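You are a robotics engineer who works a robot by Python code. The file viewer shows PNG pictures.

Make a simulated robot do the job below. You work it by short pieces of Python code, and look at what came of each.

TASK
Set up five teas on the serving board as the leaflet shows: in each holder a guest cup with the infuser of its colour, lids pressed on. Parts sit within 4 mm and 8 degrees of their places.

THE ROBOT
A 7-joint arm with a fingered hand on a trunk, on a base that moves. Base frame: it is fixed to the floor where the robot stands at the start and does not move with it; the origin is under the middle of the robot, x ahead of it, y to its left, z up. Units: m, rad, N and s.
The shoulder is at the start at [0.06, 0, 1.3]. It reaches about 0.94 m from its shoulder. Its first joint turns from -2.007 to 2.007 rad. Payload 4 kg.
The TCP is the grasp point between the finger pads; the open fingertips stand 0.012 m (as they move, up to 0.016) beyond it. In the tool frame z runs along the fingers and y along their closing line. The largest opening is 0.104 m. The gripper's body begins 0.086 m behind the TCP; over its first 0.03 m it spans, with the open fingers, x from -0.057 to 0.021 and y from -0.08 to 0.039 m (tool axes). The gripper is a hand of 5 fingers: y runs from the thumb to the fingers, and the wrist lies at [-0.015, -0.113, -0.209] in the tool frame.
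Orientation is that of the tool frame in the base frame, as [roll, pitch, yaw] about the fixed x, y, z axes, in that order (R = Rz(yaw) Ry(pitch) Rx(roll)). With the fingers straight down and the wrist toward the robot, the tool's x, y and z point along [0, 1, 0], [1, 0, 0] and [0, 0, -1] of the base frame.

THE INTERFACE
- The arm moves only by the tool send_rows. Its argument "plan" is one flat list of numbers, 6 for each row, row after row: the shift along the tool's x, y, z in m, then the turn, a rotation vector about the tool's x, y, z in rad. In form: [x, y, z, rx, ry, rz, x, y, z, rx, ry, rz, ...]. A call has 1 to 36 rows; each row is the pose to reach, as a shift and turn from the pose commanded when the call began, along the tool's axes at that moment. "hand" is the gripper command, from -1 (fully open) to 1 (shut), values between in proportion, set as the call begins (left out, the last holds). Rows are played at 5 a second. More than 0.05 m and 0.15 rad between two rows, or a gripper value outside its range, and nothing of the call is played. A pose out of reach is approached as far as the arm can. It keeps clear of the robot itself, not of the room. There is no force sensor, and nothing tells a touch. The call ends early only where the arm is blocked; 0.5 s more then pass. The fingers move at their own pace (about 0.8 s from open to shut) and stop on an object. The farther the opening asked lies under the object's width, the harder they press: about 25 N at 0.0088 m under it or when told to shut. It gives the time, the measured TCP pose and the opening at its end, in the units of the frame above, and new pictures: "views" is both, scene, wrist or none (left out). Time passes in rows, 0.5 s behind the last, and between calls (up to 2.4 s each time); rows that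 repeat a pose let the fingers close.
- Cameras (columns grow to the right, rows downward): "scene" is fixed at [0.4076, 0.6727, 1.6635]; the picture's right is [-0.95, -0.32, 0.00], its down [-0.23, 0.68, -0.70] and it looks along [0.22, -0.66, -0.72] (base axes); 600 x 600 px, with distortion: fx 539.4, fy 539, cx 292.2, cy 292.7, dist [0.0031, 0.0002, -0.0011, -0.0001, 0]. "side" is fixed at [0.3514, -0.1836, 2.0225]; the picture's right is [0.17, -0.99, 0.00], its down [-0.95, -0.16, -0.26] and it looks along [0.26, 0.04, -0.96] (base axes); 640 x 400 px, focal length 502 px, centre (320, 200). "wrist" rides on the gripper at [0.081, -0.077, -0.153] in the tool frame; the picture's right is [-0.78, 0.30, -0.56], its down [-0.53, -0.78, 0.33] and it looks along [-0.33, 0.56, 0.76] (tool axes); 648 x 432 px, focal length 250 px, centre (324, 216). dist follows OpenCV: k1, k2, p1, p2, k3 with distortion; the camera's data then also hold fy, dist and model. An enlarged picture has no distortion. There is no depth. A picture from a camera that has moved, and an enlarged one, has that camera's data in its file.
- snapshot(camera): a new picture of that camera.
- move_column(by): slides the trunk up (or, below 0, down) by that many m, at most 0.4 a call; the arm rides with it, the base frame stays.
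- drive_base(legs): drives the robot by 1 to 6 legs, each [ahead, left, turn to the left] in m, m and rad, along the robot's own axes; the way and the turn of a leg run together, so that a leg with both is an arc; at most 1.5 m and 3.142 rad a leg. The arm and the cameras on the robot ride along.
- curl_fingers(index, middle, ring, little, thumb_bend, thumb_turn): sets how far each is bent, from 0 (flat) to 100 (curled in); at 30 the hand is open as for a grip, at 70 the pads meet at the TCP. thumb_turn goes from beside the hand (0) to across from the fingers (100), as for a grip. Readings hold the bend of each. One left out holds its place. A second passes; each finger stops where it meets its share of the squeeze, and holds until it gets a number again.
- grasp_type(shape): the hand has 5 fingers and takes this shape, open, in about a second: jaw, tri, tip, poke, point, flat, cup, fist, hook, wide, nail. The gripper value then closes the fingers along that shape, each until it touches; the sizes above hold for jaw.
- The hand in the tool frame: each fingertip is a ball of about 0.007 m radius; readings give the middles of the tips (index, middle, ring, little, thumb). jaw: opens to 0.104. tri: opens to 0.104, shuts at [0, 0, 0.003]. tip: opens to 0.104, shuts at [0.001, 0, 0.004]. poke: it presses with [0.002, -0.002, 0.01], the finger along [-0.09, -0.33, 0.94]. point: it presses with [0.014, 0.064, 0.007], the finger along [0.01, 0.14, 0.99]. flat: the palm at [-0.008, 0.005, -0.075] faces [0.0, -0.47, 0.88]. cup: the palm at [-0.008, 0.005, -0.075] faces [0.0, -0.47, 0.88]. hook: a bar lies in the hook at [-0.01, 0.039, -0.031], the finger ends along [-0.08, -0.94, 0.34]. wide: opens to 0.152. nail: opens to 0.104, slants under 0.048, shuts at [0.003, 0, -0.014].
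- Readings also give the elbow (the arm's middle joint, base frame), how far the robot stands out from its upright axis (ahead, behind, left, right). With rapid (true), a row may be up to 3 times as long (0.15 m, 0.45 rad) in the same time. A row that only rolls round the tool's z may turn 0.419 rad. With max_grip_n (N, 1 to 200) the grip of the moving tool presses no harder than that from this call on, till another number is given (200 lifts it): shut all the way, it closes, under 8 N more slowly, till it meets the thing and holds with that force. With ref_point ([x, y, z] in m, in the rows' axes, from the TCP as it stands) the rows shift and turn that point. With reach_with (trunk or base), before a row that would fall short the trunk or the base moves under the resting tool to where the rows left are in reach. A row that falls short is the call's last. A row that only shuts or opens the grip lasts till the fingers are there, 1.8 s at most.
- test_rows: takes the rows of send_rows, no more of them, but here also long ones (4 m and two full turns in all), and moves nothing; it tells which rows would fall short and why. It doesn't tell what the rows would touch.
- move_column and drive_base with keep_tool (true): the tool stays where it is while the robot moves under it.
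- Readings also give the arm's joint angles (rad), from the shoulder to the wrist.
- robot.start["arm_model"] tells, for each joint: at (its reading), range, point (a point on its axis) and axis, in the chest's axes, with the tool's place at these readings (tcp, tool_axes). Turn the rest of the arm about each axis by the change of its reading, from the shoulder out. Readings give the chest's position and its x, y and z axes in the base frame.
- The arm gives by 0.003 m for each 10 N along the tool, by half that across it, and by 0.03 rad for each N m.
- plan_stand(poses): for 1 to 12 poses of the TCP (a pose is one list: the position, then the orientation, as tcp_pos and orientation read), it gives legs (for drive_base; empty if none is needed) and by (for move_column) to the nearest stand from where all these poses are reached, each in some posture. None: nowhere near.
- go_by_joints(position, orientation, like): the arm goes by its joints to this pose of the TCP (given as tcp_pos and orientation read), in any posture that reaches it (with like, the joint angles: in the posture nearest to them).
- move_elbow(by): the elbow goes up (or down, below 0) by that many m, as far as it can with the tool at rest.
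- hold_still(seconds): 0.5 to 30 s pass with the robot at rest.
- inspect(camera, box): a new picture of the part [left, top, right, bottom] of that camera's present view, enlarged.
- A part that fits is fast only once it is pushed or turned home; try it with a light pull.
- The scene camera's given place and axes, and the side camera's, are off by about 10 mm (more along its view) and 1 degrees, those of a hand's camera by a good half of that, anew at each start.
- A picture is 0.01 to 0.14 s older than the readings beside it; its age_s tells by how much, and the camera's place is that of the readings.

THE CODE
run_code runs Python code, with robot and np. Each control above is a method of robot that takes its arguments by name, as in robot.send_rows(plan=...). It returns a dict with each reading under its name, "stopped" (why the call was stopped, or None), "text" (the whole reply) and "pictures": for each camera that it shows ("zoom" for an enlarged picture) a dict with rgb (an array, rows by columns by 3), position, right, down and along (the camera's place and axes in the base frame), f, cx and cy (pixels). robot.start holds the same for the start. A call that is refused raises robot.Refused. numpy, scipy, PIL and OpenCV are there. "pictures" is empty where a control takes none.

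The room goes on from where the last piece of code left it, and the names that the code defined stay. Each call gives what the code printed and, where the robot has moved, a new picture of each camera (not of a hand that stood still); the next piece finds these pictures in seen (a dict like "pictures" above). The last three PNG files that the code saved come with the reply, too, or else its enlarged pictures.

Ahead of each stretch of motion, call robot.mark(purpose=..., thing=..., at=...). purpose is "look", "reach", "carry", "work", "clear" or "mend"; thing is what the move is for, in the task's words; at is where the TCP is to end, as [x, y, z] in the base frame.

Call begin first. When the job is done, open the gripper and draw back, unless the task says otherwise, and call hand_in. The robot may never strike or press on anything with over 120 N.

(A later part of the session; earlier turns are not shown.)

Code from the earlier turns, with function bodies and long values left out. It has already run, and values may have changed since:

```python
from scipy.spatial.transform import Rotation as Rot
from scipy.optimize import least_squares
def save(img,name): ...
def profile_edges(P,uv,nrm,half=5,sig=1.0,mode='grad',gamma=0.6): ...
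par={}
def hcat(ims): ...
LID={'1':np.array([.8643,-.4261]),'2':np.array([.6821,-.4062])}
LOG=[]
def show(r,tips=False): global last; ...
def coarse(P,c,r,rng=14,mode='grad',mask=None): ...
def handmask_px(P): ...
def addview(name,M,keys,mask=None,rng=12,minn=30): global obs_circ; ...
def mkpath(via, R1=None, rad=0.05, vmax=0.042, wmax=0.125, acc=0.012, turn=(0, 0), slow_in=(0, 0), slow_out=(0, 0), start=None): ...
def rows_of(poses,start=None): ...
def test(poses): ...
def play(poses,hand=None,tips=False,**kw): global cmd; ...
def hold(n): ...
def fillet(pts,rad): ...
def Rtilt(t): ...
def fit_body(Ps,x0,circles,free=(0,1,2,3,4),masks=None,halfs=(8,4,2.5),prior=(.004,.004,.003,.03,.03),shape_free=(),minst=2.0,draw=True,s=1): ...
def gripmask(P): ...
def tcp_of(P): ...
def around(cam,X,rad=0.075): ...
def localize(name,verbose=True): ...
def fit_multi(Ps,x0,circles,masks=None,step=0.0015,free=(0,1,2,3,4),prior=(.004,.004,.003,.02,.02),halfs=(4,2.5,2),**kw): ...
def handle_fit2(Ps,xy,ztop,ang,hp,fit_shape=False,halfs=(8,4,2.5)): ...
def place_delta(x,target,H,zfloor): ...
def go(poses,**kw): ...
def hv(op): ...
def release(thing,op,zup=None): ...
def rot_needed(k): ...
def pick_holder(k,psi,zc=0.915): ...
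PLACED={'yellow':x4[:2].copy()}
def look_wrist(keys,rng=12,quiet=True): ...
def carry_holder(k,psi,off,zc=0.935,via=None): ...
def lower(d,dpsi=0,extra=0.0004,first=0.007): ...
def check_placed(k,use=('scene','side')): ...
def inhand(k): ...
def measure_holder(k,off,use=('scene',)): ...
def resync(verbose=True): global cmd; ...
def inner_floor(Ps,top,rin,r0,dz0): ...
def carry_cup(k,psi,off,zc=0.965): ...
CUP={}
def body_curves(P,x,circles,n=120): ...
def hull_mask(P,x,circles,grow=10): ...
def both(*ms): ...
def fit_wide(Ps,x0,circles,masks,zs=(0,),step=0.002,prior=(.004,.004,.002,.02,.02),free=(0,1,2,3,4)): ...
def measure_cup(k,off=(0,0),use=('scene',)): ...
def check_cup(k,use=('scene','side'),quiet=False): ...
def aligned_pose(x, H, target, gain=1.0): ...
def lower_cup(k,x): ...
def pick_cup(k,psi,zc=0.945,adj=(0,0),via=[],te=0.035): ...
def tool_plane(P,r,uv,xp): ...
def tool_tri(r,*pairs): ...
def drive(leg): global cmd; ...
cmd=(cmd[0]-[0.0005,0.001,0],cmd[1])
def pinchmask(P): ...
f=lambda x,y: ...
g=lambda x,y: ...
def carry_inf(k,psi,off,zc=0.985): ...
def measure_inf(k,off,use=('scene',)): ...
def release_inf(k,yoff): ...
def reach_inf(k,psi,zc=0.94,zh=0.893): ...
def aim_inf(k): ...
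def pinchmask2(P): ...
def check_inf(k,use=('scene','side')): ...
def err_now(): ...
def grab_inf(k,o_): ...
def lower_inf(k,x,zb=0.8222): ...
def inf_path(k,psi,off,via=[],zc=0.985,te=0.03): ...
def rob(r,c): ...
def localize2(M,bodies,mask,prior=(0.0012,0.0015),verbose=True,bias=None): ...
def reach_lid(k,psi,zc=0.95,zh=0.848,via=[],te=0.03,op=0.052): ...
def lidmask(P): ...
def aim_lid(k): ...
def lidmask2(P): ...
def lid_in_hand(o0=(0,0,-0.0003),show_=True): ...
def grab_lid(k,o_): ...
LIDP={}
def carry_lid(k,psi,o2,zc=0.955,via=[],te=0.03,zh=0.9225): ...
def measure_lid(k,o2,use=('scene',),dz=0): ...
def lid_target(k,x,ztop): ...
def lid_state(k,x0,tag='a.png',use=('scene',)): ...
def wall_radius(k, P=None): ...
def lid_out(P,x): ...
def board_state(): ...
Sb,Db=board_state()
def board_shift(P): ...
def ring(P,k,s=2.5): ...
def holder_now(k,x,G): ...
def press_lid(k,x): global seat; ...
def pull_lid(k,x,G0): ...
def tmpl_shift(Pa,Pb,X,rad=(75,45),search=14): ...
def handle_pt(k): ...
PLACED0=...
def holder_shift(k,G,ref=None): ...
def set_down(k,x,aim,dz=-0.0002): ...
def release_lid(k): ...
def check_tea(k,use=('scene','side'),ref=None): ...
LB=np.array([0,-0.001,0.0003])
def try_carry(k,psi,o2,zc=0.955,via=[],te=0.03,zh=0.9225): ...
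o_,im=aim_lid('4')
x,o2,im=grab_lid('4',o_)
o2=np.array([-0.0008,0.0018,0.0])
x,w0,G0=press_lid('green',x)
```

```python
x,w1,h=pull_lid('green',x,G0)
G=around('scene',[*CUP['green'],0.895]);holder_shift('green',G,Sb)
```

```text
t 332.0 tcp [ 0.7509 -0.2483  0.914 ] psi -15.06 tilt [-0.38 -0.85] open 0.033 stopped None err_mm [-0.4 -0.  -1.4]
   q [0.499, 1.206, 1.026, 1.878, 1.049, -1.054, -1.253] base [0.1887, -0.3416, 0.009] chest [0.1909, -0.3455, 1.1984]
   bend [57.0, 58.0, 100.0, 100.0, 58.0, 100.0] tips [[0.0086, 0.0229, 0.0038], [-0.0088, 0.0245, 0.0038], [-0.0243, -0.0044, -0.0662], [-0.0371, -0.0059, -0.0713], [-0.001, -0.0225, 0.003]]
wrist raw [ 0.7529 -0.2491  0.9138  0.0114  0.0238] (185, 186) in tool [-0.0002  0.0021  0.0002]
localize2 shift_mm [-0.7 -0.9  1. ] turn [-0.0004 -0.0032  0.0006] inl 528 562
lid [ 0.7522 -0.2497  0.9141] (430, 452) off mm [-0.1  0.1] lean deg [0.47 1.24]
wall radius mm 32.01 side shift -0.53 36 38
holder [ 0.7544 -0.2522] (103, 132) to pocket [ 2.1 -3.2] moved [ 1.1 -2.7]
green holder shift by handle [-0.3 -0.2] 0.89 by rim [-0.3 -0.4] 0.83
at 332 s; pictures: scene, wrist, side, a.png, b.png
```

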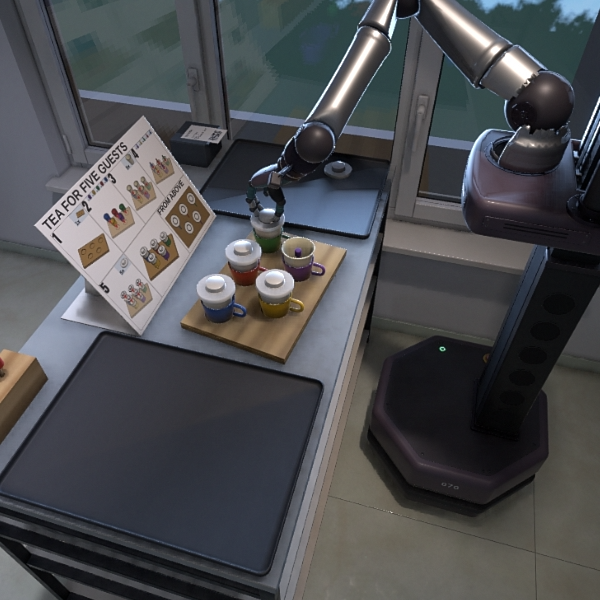

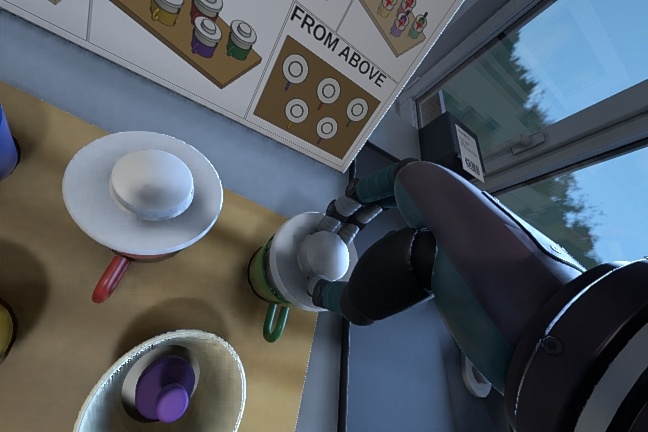

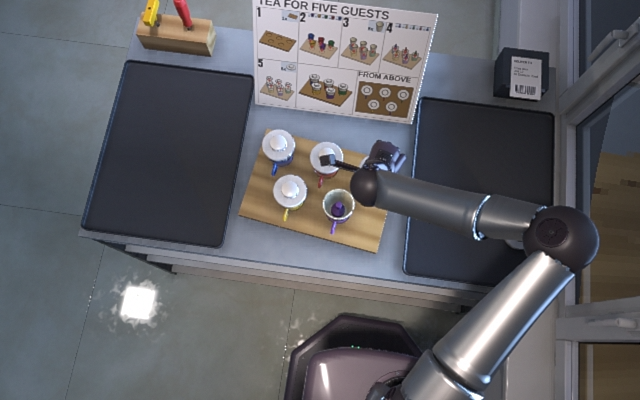

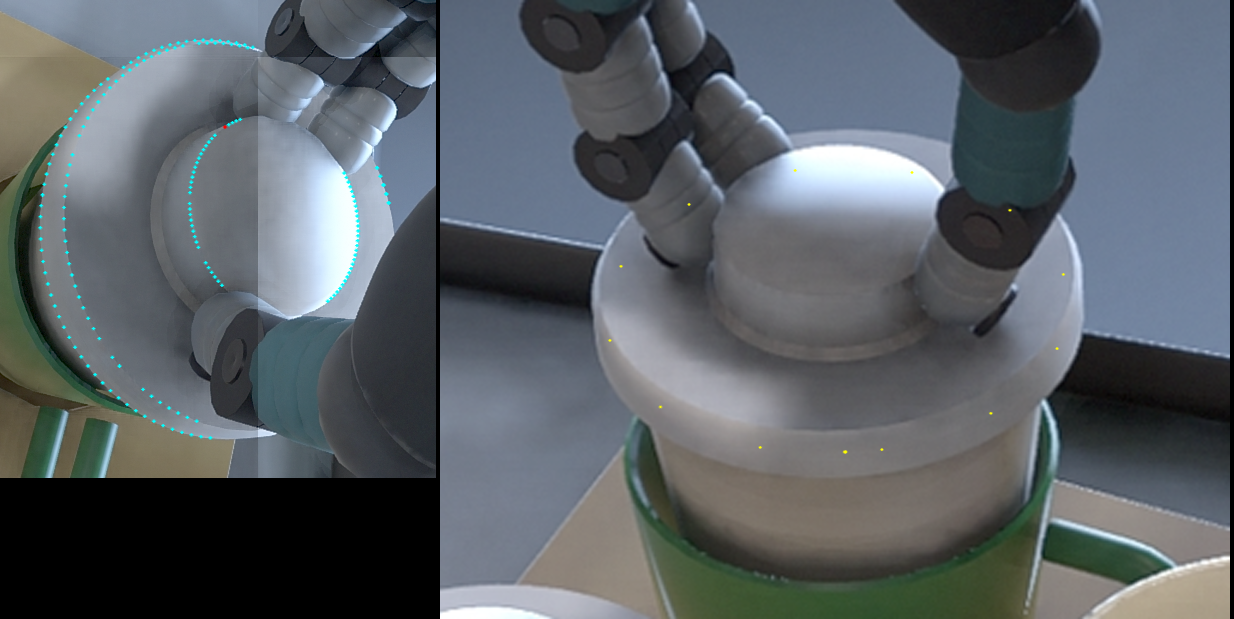

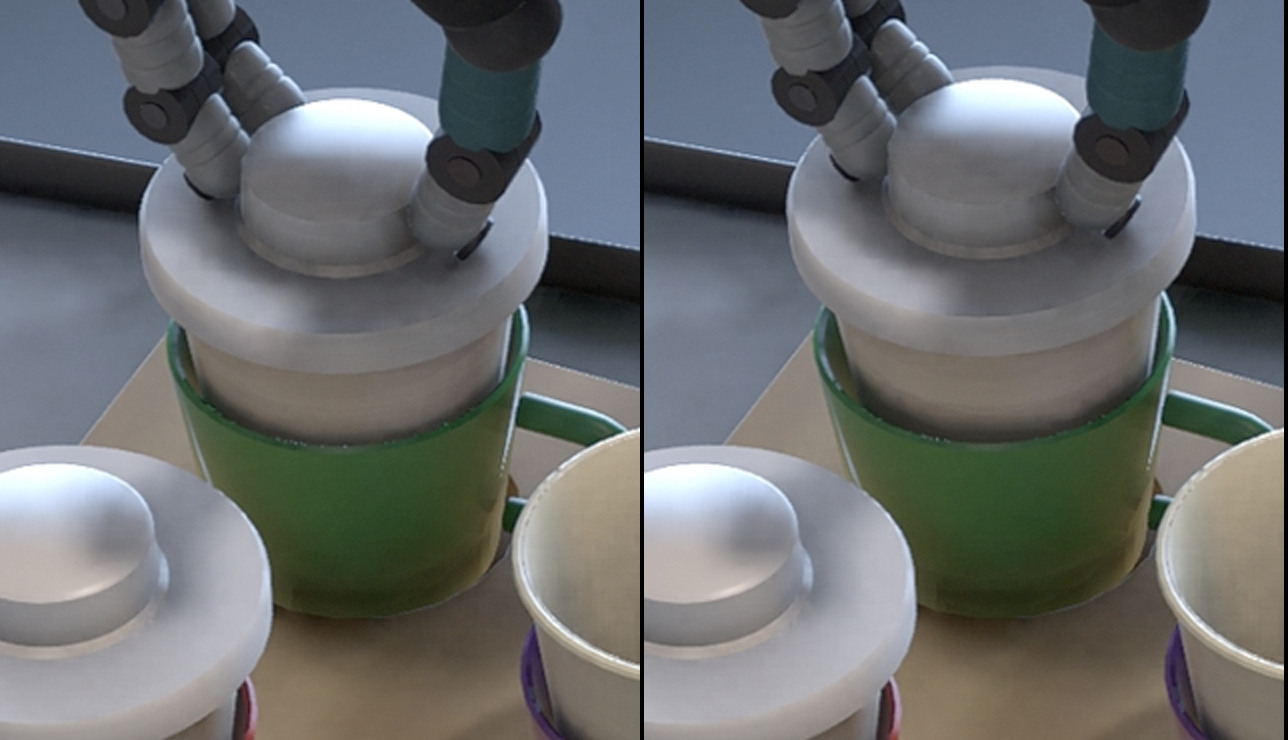

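```python
def wall_in_lid(P,xl):
    best=None
    for r0 in (0.0316,0.0325,0.0333):
        def f(v):
            cc=[(v[1],-0.0148-0.019,'side','grad',(v[1]-0.00135,-0.0148-0.028))];return body_curves(P,np.r_[xl[0]+v[0]*0.95,xl[1]+v[0]*0.31,xl[2:]],cc)[0]
        v=np.array([0,r0])
        for h in (4,2):
            uv,nr=f(v);e,st=profile_edges(P,uv,nr,h);ok=st>1.0
            s=least_squares(lambda w:np.sum((e-f(w)[0])*nr,1)[ok],v,loss='cauchy',f_scale=0.5,x_scale=1e-3);v=s.x
        sc=(np.abs(s.fun)<0.7).sum()
        if best is None or sc>best[0]: best=(sc,v,ok.sum())
    print('radius',round(best[1][1]*1000,2),'side',round(best[1][0]*1000,2),best[0],best[2])
G1=around('scene',[*CUP['green'],0.905])
wall_in_lid(G0,np.array([0.7526,-0.2488,0.9101,0.0007,0.0023]));wall_in_lid(G1,x)
for k in ('red','blue','yellow'): wall_in_lid(around('scene',[*CUP[k],0.905]),LIDP[k])
```

```text
radius 32.57 side 0.09 36 37
radius 32.55 side 0.09 26 33
radius 32.55 side -0.02 29 34
radius 32.47 side 0.06 22 26
radius 32.57 side -0.14 20 23
at 332 s; pictures: 1560_zoom.png, 1561_zoom.png, 1562_zoom.png
```

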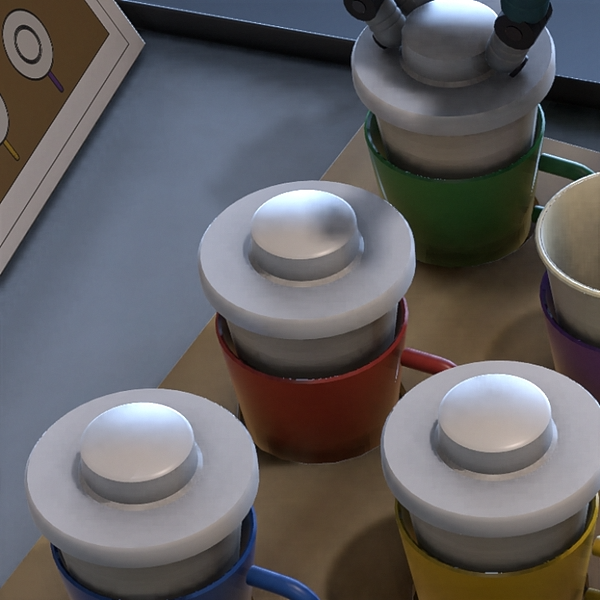

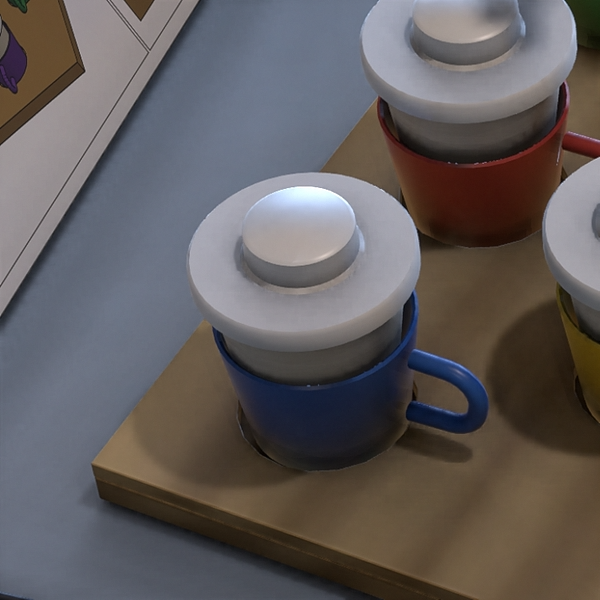

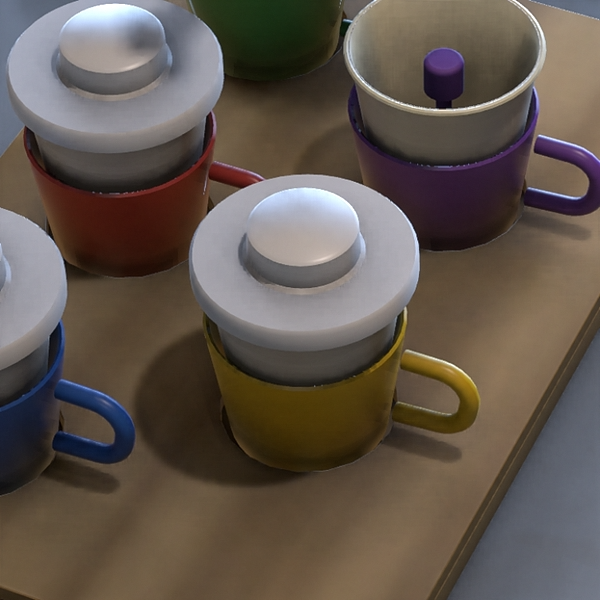

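```python
PLACED['green']=PLACED0['green']+[-0.0003,-0.0002]
def set_down2(k,x,aim,z=0.9113):
    p1,R1=aligned_pose(x,0.05,[*aim,z-0.05],gain=0.8);p0,R0=cmd;rv=Rot.from_matrix(R1@R0.T).as_rotvec();print('move',(p1-p0)*1000,np.degrees(rv))
    assert np.linalg.norm(p1-p0)<0.008 and np.linalg.norm(rv)<0.04
    play([(np.r_[p0[:2]+(p1-p0)[:2]*a,p0[2]+(p1[2]-p0[2])*b],Rot.from_rotvec(rv*a).as_matrix()@R0) for a,b in ((0.7,0.2),(1,0.65),(1,1))],tips=True);LOG[-1][0]['contact']=True
set_down2('green',x,0.5*(PLACED['green']+par['P_green']))
x=lid_state('green',x);print((x[:2]-par['P_green'])*1000)
```

```text
move [ 0.5571  0.5798 -2.7885] [ 0.99   -0.3752 -0.    ]
t 332.9 tcp [ 0.7518 -0.248   0.9126] psi -15.11 tilt [-0.17 -0.07] open 0.033 stopped None err_mm [-0.  -0.3 -0. ]
   q [0.503, 1.211, 1.023, 1.88, 1.035, -1.045, -1.243] base [0.1886, -0.3416, 0.009] chest [0.1909, -0.3455, 1.1984]
   bend [57.0, 58.0, 100.0, 100.0, 58.0, 100.0] tips [[0.0086, 0.0229, 0.0038], [-0.0088, 0.0245, 0.0038], [-0.0243, -0.0044, -0.0662], [-0.0371, -0.0059, -0.0713], [-0.001, -0.0225, 0.003]]
wrist raw [ 0.7547 -0.2477  0.9118  0.007   0.0159] (175, 179) in tool [0.0011 0.0027 0.0008]
localize2 shift_mm [-1.4 -1.7  1. ] turn [-0.0016 -0.0007 -0.0011] inl 501 534
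lid [ 0.7531 -0.2494  0.9123] (414, 437) off mm [0.9 0.3] lean deg [0.32 0.96]
[ 0.812  -0.4694]
at 333 s; pictures: scene, wrist, side, a.png
```

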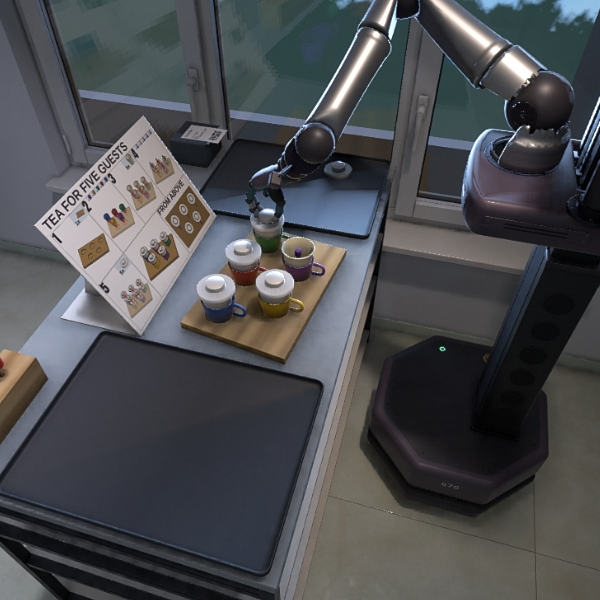

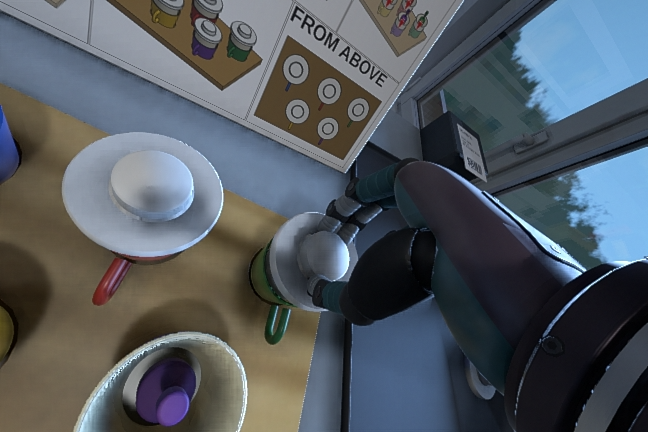

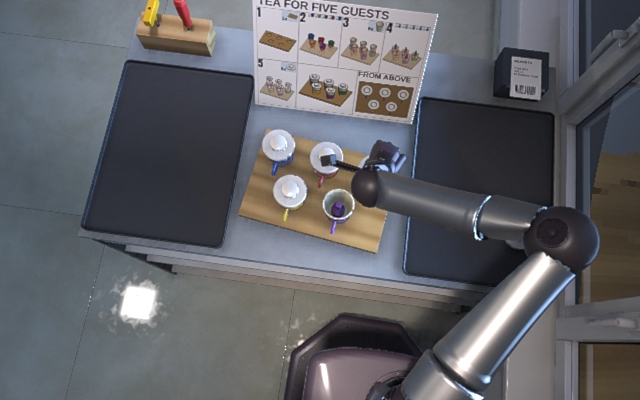

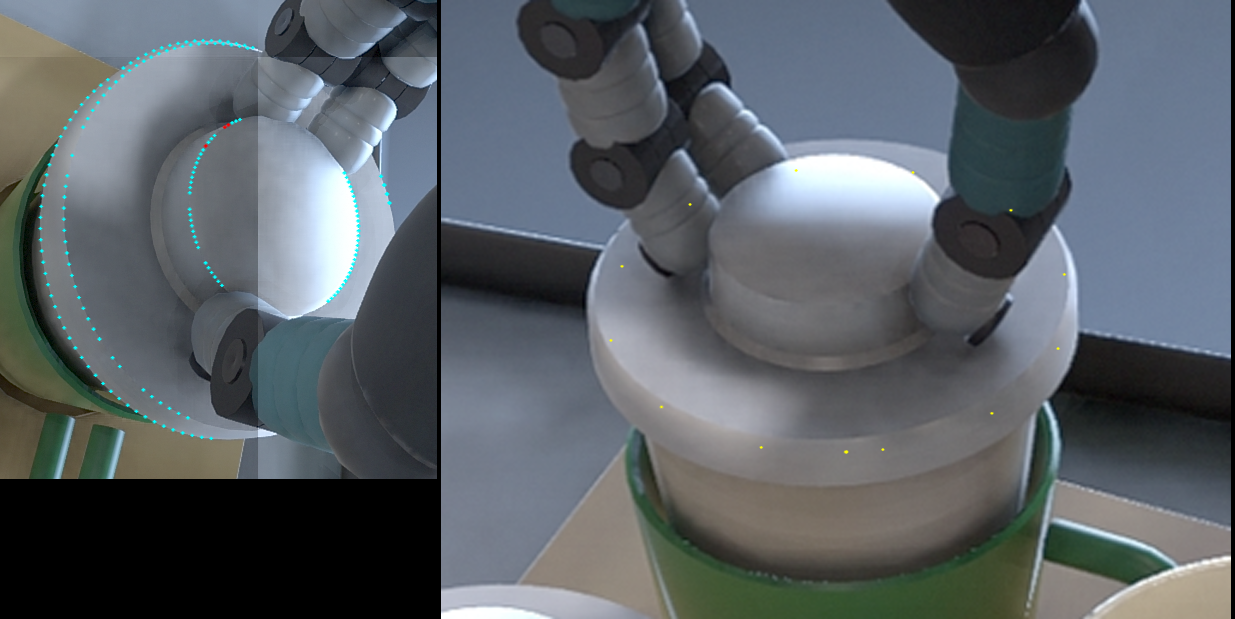

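```python
p1,R1=aligned_pose(x,0.05,[*(0.5*(PLACED['green']+par['P_green'])),0.9113-0.05],gain=0.7);print((p1-cmd[0])*1000)
play([(p1,R1)],tips=True);LOG[-1][0]['contact']=True
x=lid_state('green',x);print((x[:2]-par['P_green'])*1000)
```

```text
[-0.3491  0.3761 -0.9698]
t 333.5 tcp [ 0.7521 -0.2481  0.9106] psi -15.11 tilt [0.12 0.56] open 0.0327 stopped None err_mm [ 0.6 -0.8 -1.1]
   q [0.51, 1.216, 1.023, 1.883, 1.021, -1.035, -1.23] base [0.1886, -0.3416, 0.009] chest [0.1909, -0.3455, 1.1984]
   bend [57.0, 58.0, 100.0, 100.0, 58.0, 100.0] tips [[0.0086, 0.0229, 0.0038], [-0.0088, 0.0229, 0.0029], [-0.0243, -0.0044, -0.0662], [-0.0371, -0.0059, -0.0713], [0.0006, -0.0232, 0.0024]]
wrist raw [ 0.7542 -0.2481  0.9108  0.0041  0.0108] (178, 181) in tool [ 0.0006  0.002  -0.0002]
localize2 shift_mm [-0.8 -0.8  1.1] turn [ 0.0001 -0.0033  0.0001] inl 501 522
lid [ 0.7534 -0.2485  0.9111] (424, 448) off mm [1.2 1.3] lean deg [-0.01  0.5 ]
[1.134  0.4353]
at 334 s; pictures: scene, wrist, side, a.png
```

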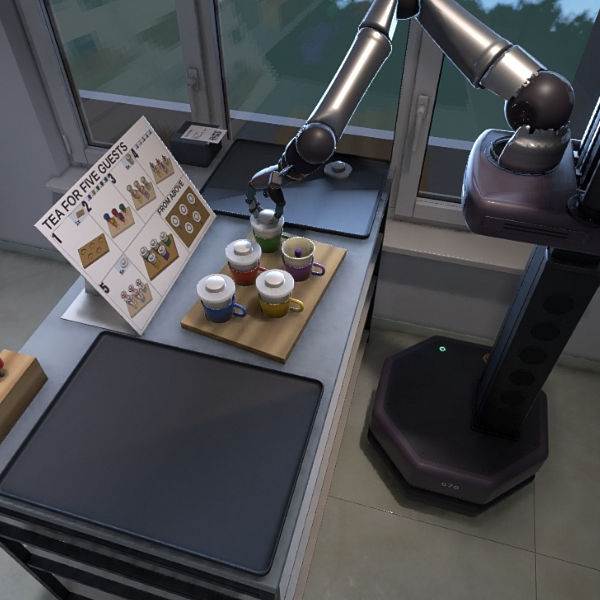

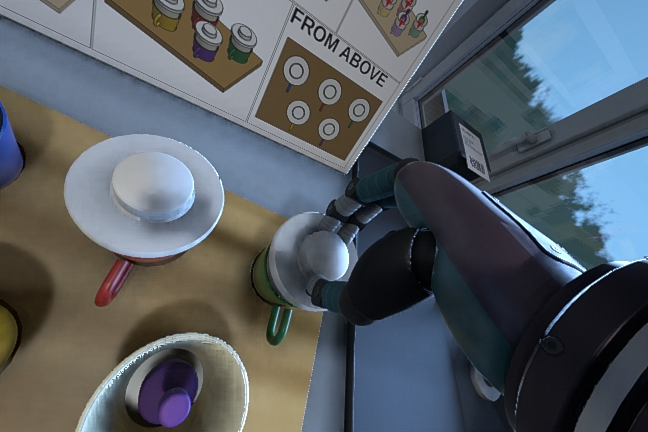

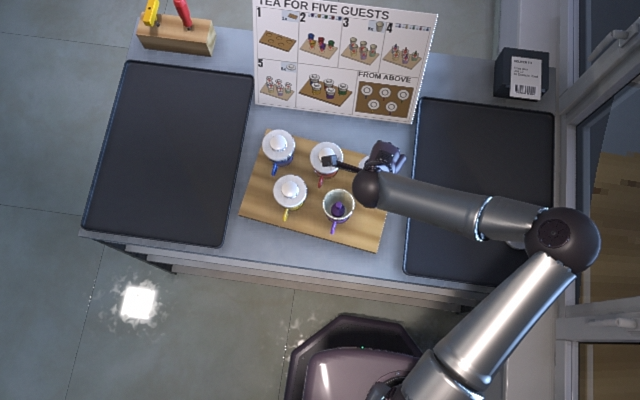

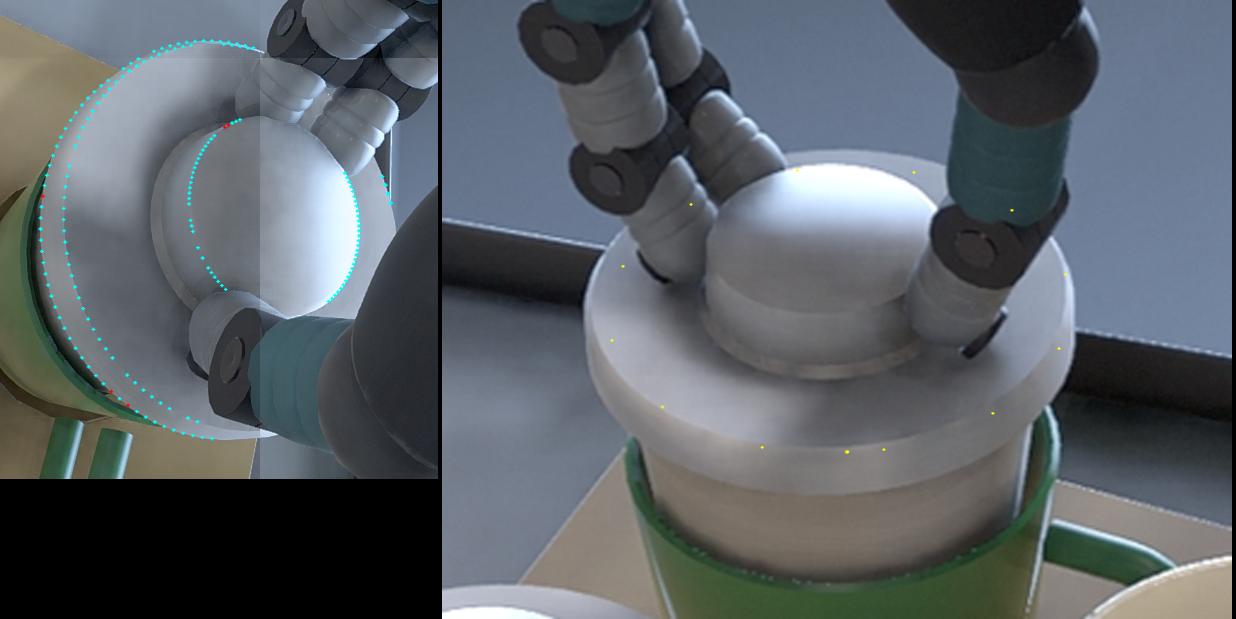

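```python
def ray_(P,u,v):
    d=np.array(P['along'])+np.array(P['right'])*(u-P['cx'])/P['f']+np.array(P['down'])*(v-P['cy'])/P['f'];return np.array(P['position']),d/np.linalg.norm(d)
A=robot.inspect(camera='scene',box=[380,70,470,160])['pictures']['zoom'];B=robot.inspect(camera='side',box=[520,285,640,360])['pictures']['zoom']
for (a,b) in (((422,100),(622,326)),((419,138),(590,325))):
    o1,d1=ray_(seen['scene'],*a);o2_,d2=ray_(seen['side'],*b)
    t=np.linalg.lstsq(np.c_[d1,-d2],o2_-o1,rcond=None)[0];print(o1+d1*t[0],o2_+d2*t[1])
for psi in (-20,-25,-30,-35):
    xy=LID['5']-LB[:2];p=cmd[0]
    pp=mkpath([[p[0],p[1],0.95],[*xy,0.93],[*xy,0.848]],psi,rad=[(0.02,0.04),(0.06,0.05)],turn=(0.02,0.03))
    print(psi,len(pp),robot.test_rows(plan=rows_of(pp))['text'][:60])
```

```text
[ 0.5157 -0.789   0.9666] [ 0.477  -0.79    0.9625]
[ 0.5042 -0.7803  0.8572] [ 0.4799 -0.7804  0.8546]
-20 16 every row is in reach
fingertips at the last pose, as now be
-25 16 every row is in reach
fingertips at the last pose, as now be
-30 16 every row is in reach
fingertips at the last pose, as now be
-35 16 every row is in reach
fingertips at the last pose, as now be
at 334 s; pictures: scene, wrist, side, 1601_zoom.png, 1602_zoom.png
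```

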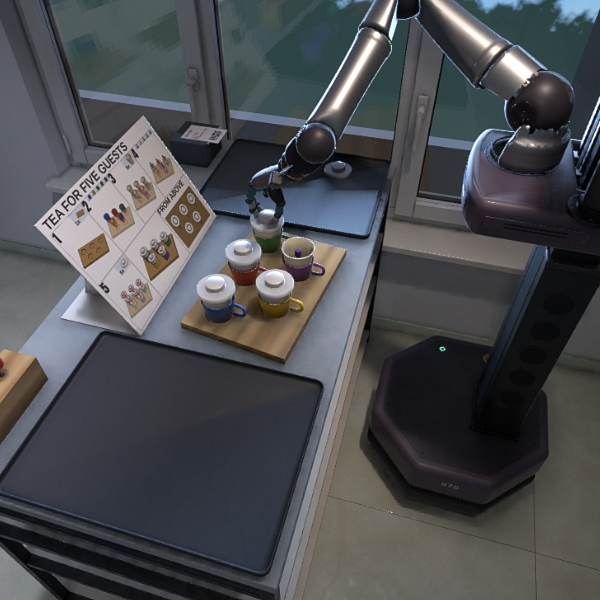

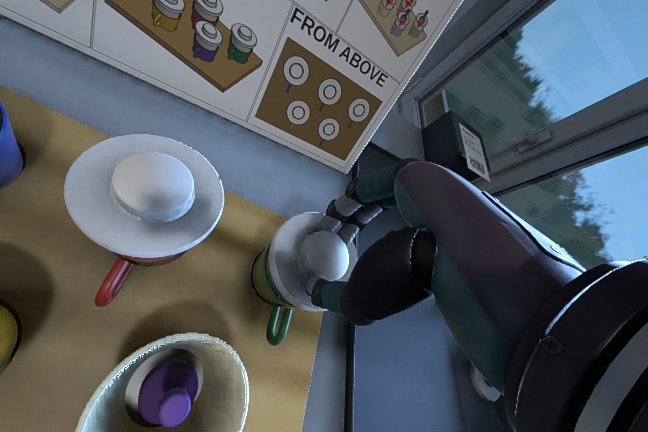

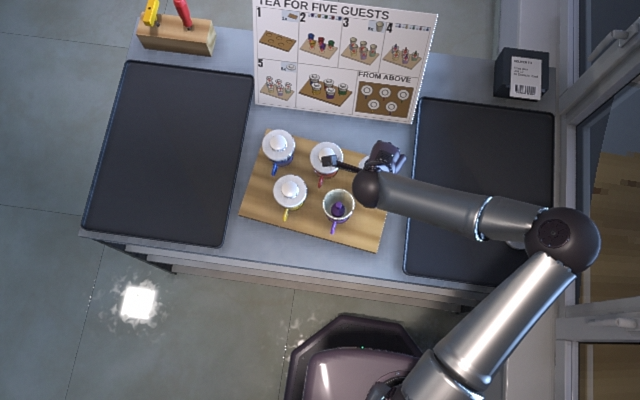

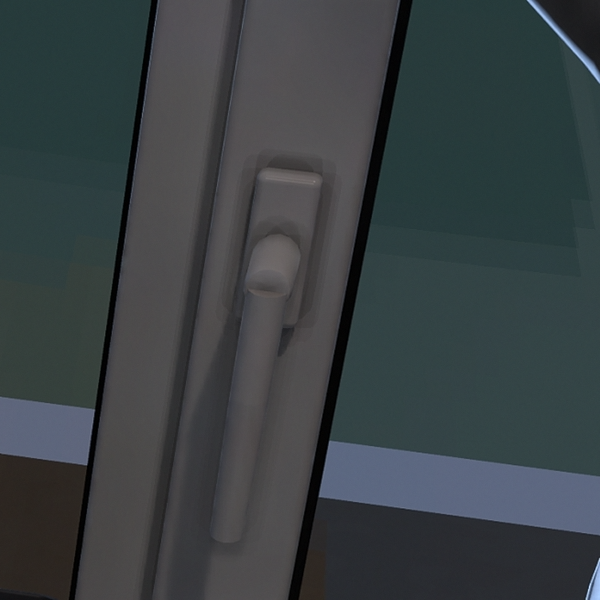

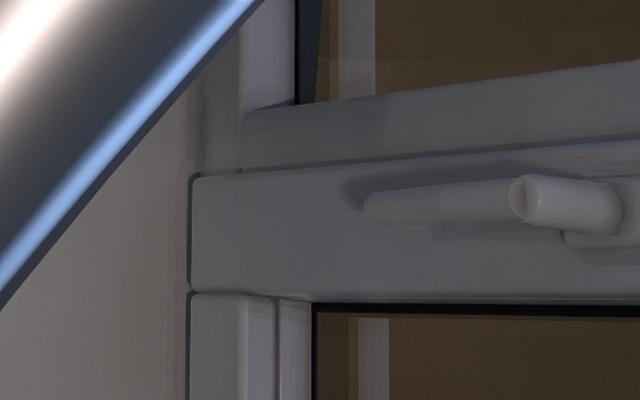

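```python
LIDP['green']=x.copy();CUP['green']=x[:2].copy()
release_lid('green');resync()
reach_lid('5',-30,zc=0.95,zh=0.848)
o_,im=aim_lid('5')
im2=check_tea('green');save(hcat([im,im2]),'a.png');print(last['elbow'])
```

```text
t 335.6 tcp [ 0.7522 -0.247   0.9286] psi -15.00 tilt [0.24 0.53] open 0.0466 stopped None err_mm [ 0.7  0.3 -0.1]
   q [0.52, 1.176, 1.047, 1.894, 1.066, -1.033, -1.253] base [0.1887, -0.3416, 0.009] chest [0.1909, -0.3455, 1.1984]
resync mm [ 0.09  0.1  -0.03] deg [0.016 0.03  0.002] rms [1.04 1.   0.74 1.18 1.52 1.03]
t 339.8 tcp [ 0.6747 -0.6294  0.8462] psi -29.90 tilt [-0.05  0.1 ] open 0.0519 stopped None err_mm [ 0.1 -0.4 -1.8]
   q [1.323, 1.274, 0.833, 1.836, 0.74, -0.578, -1.484] base [0.1886, -0.3416, 0.009] chest [0.1884, -0.346, 1.1995]
   bend [50.0, 49.0, 95.0, 96.0, 51.0, 100.0] tips [[0.0087, 0.0335, 0.0044], [-0.0084, 0.0334, 0.004], [-0.0257, -0.0069, -0.0548], [-0.036, -0.0074, -0.0617], [-0.0005, -0.0336, 0.0028]]
knob in tool [-0.0003  0.0018  0.0214] (262, 273) map [ 0.0014 -0.0005 -0.0001]
green lid [ 0.7537 -0.2497  0.9111] (570, 633) lean [-0.03 -0.11] to pocket [ 1.4 -0.8]
green holder shift by handle [-0.4  0.2] 0.91 by rim [-0.4 -0.1] 0.85
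   holder to pocket [ 0.7 -0.3] lid to holder [ 0.7 -0.5]
[0.3335, -0.671, 1.3024]
at 340 s; pictures: scene, wrist, side, a.png
```

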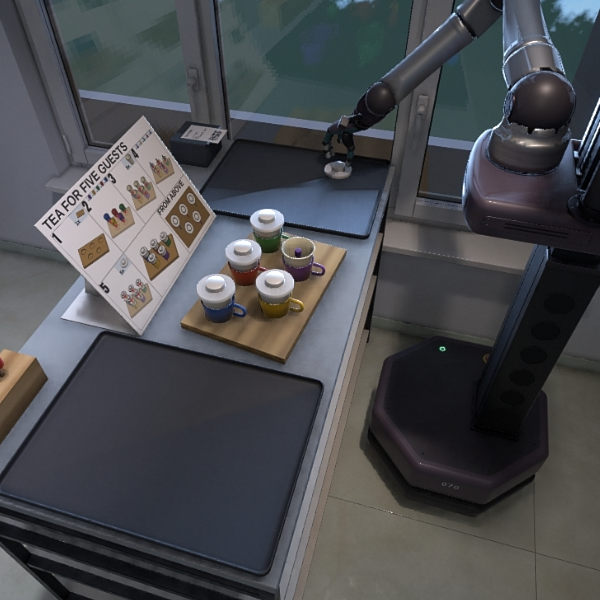

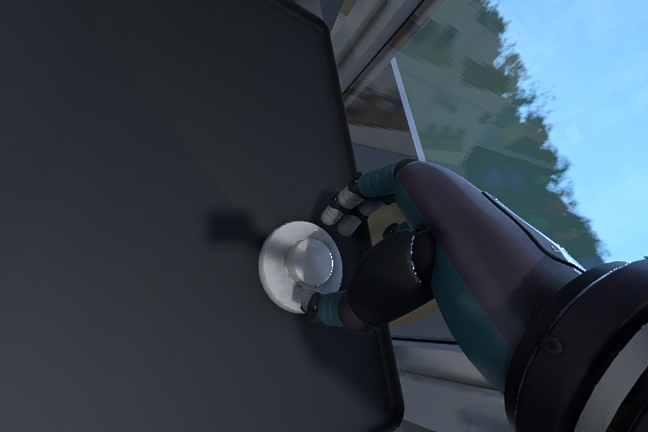

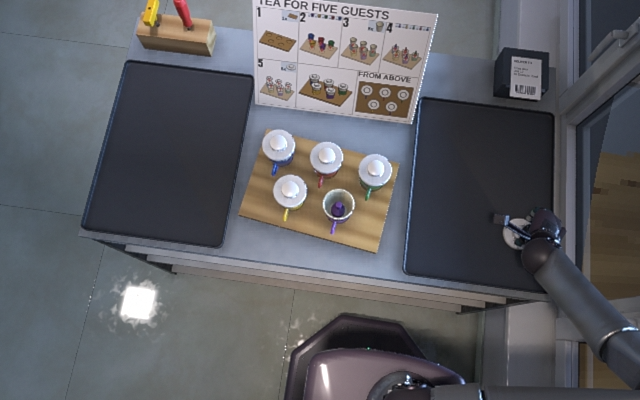

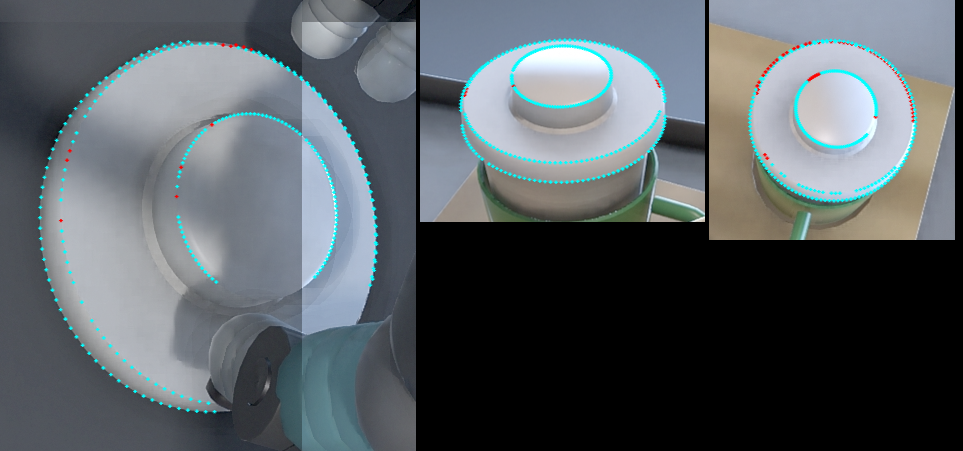

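```python
x,o2,im=grab_lid('5',o_);save(im,'a.png')
for psi in (-10,-15,-20): try_carry('purple',psi,o2)
```

```text
t 341.0 tcp [ 0.6754 -0.6299  0.826 ] psi -29.90 tilt [-0.05  0.1 ] open 0.0519 stopped None err_mm [-0.4  0.3  0.4]
   q [1.316, 1.333, 0.817, 1.806, 0.677, -0.586, -1.457] base [0.1887, -0.3416, 0.009] chest [0.1884, -0.346, 1.1995]
t 342.4 tcp [ 0.6752 -0.6299  0.8258] psi -29.90 tilt [-0.05  0.1 ] open 0.0341 stopped None err_mm [-0.6  0.3  0.2]
   q [1.316, 1.333, 0.817, 1.806, 0.675, -0.586, -1.457] base [0.1887, -0.3416, 0.009] chest [0.1884, -0.346, 1.1995]
   bend [57.0, 57.0, 100.0, 100.0, 57.0, 100.0] tips [[0.0093, 0.0241, 0.0037], [-0.0091, 0.024, 0.0026], [-0.0252, -0.0074, -0.0619], [-0.0356, -0.0071, -0.0685], [0.0005, -0.0221, 0.002]]
held [ 0.6778 -0.6316  0.8262  0.009   0.0092] (166, 174) in tool [-0.0001  0.0031 -0.0004]
-10 20 every row is in reach
fingertips at the last pose, as now bent (base frame): [[0.678, -0.17, 0.918], [0.675, -0.187, 0.919], [0.642, -0.198, 0.984], [0.64, -0.208, 0.99], [0.631, -0.17, 0.92]]
-15 20 every row is in reach
fingertips at the last pose, as now bent (base frame): [[0.679, -0.172, 0.918], [0.674, -0.189, 0.919], [0.64, -0.196, 0.984], [0.637, -0.207, 0.99], [0.632, -0.168, 0.92]]
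-20 20 every row is in reach
fingertips at the last pose, as now bent (base frame): [[0.679, -0.174, 0.918], [0.673, -0.19, 0.919], [0.638, -0.195, 0.984], [0.634, -0.205, 0.99], [0.632, -0.166, 0.92]]
at 342 s; pictures: scene, wrist, side, a.png
```

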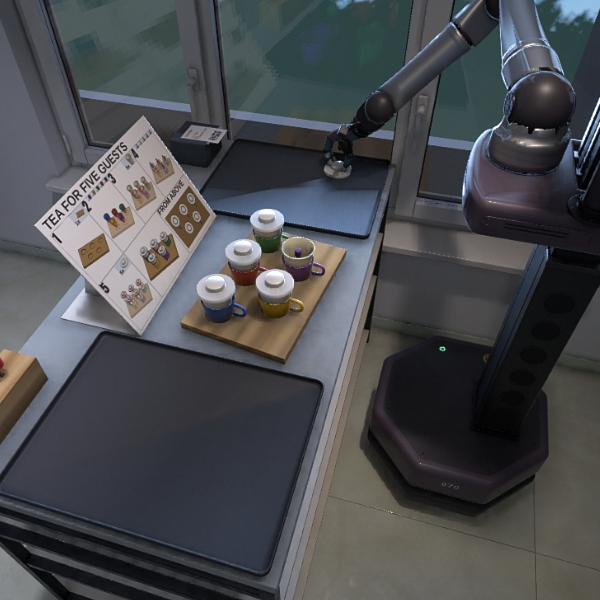

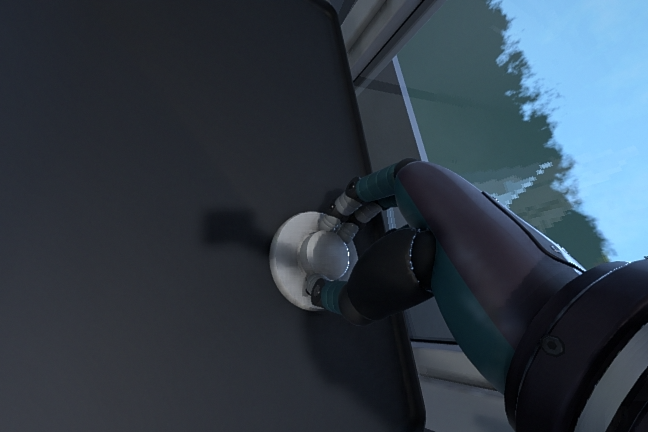

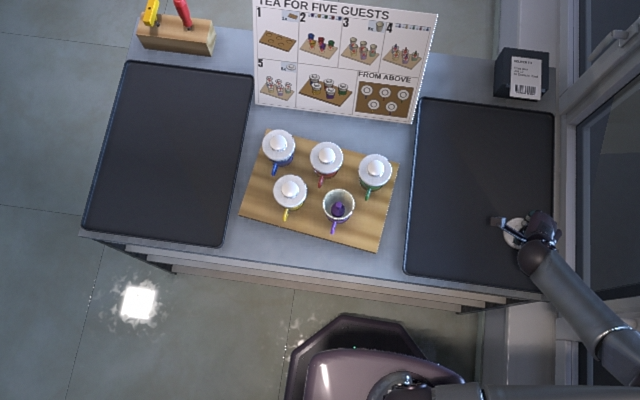

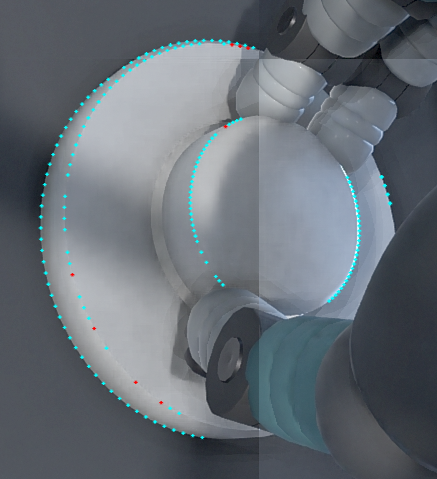

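```python
o2=np.array([-0.0003,0.0018,-0.0002])
carry_lid('purple',-15,o2)
x,o2=measure_lid('purple',o2)
```

```text
t 347.8 tcp [ 0.6525 -0.1752  0.9218] psi -15.00 tilt [-0.15  0.22] open 0.0337 stopped None err_mm [-1.9 -0.8 -0.7]
   q [0.33, 1.183, 1.073, 2.087, 1.063, -1.26, -0.958] base [0.1887, -0.3416, 0.009] chest [0.1893, -0.3445, 1.1993]
   bend [57.0, 57.0, 100.0, 100.0, 57.0, 100.0] tips [[0.0093, 0.0241, 0.0037], [-0.0092, 0.0241, 0.0041], [-0.0257, -0.0045, -0.0664], [-0.0369, -0.0045, -0.0699], [0.0012, -0.0218, 0.0018]]
wrist raw [ 0.656  -0.1753  0.9219  0.0174 -0.0137] (160, 168) in tool [ 0.0008  0.0034 -0.0001]
localize2 shift_mm [ 0.4 -0.7  1.2] turn [-0.0016 -0.0027 -0.0024] inl 950 1048
wrist [ 0.6561 -0.1757  0.9229  0.0204 -0.0148] (161, 169)
fixed cams [0.     0.0002] (237, 263)
all [ 0.6561 -0.1758  0.9227  0.0188 -0.0141] (397, 427)
skirt to cup mm [-0.234   0.6422] lean deg [ 1.0789 -0.8057]
at 348 s; pictures: scene, wrist, side, a.png
```

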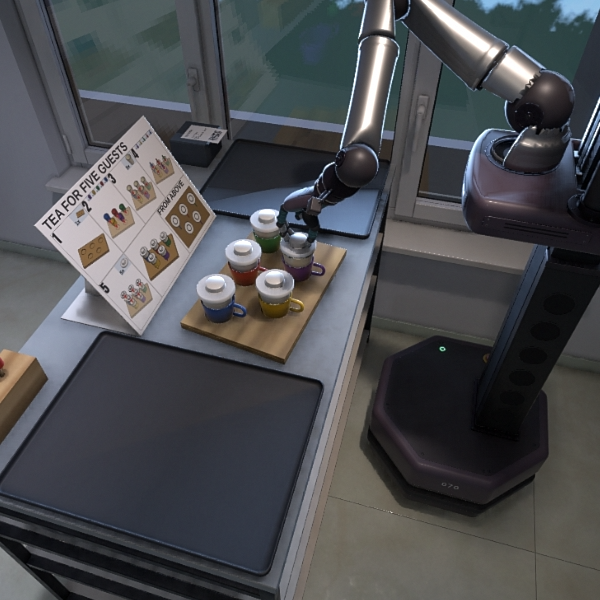

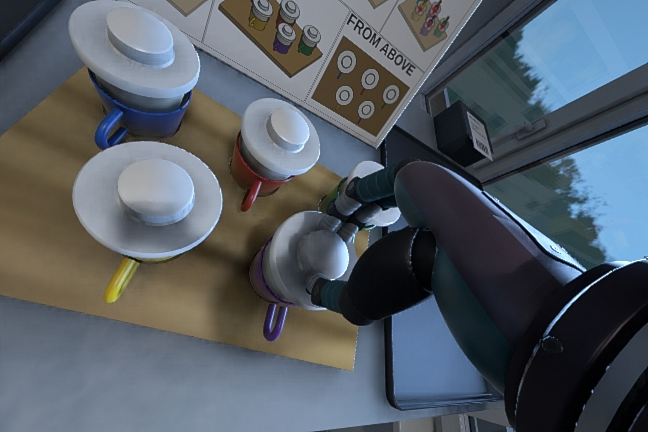

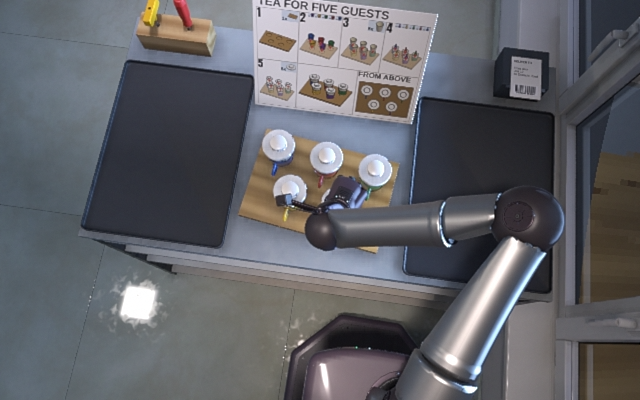

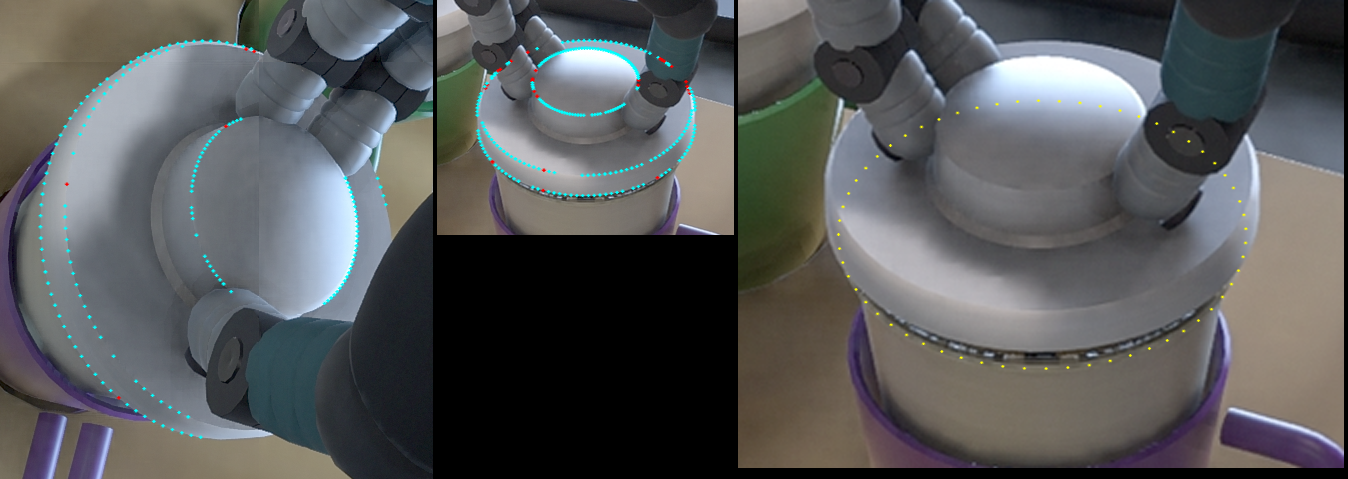

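```python
o2=np.array([0.0,0.002,-0.0002])
x,w0,G0=press_lid('purple',x);wall_in_lid(G0,x)
```

```text
move [ -0.7716  -0.7777 -11.2142]
t 350.0 tcp [ 0.6538 -0.1743  0.9092] psi -14.88 tilt [ 0.75 -0.44] open 0.034 stopped None err_mm [0.2 0.9 5.7]
   q [0.3, 1.211, 1.031, 2.077, 1.016, -1.271, -0.923] base [0.1886, -0.3416, 0.009] chest [0.1876, -0.3464, 1.2007]
   bend [57.0, 57.0, 100.0, 100.0, 57.0, 100.0] tips [[0.0093, 0.0241, 0.0037], [-0.0092, 0.0241, 0.0041], [-0.0257, -0.0045, -0.0664], [-0.0369, -0.0045, -0.0699], [0.0012, -0.0218, 0.0018]]
wrist raw [ 0.656  -0.176   0.9109 -0.0021  0.0039] (167, 172) in tool [-0.001   0.0026 -0.0016]
localize2 shift_mm [ 1.  -0.2 -0. ] turn [-0.0024 -0.0014 -0.0006] inl 904 982
lid [ 0.6566 -0.1762  0.9103] (407, 431) off mm [ 0.6 -0.1] lean deg [-0.15  0.17]
wall radius mm 32.56 side shift 0.58 26 27
holder [ 0.6578 -0.1793] (99, 122) to pocket [ 0.6 -1.9] moved [ 0.8 -2.1]
radius 32.56 side -0.01 29 32
at 350 s; pictures: scene, wrist, side, a.png
```

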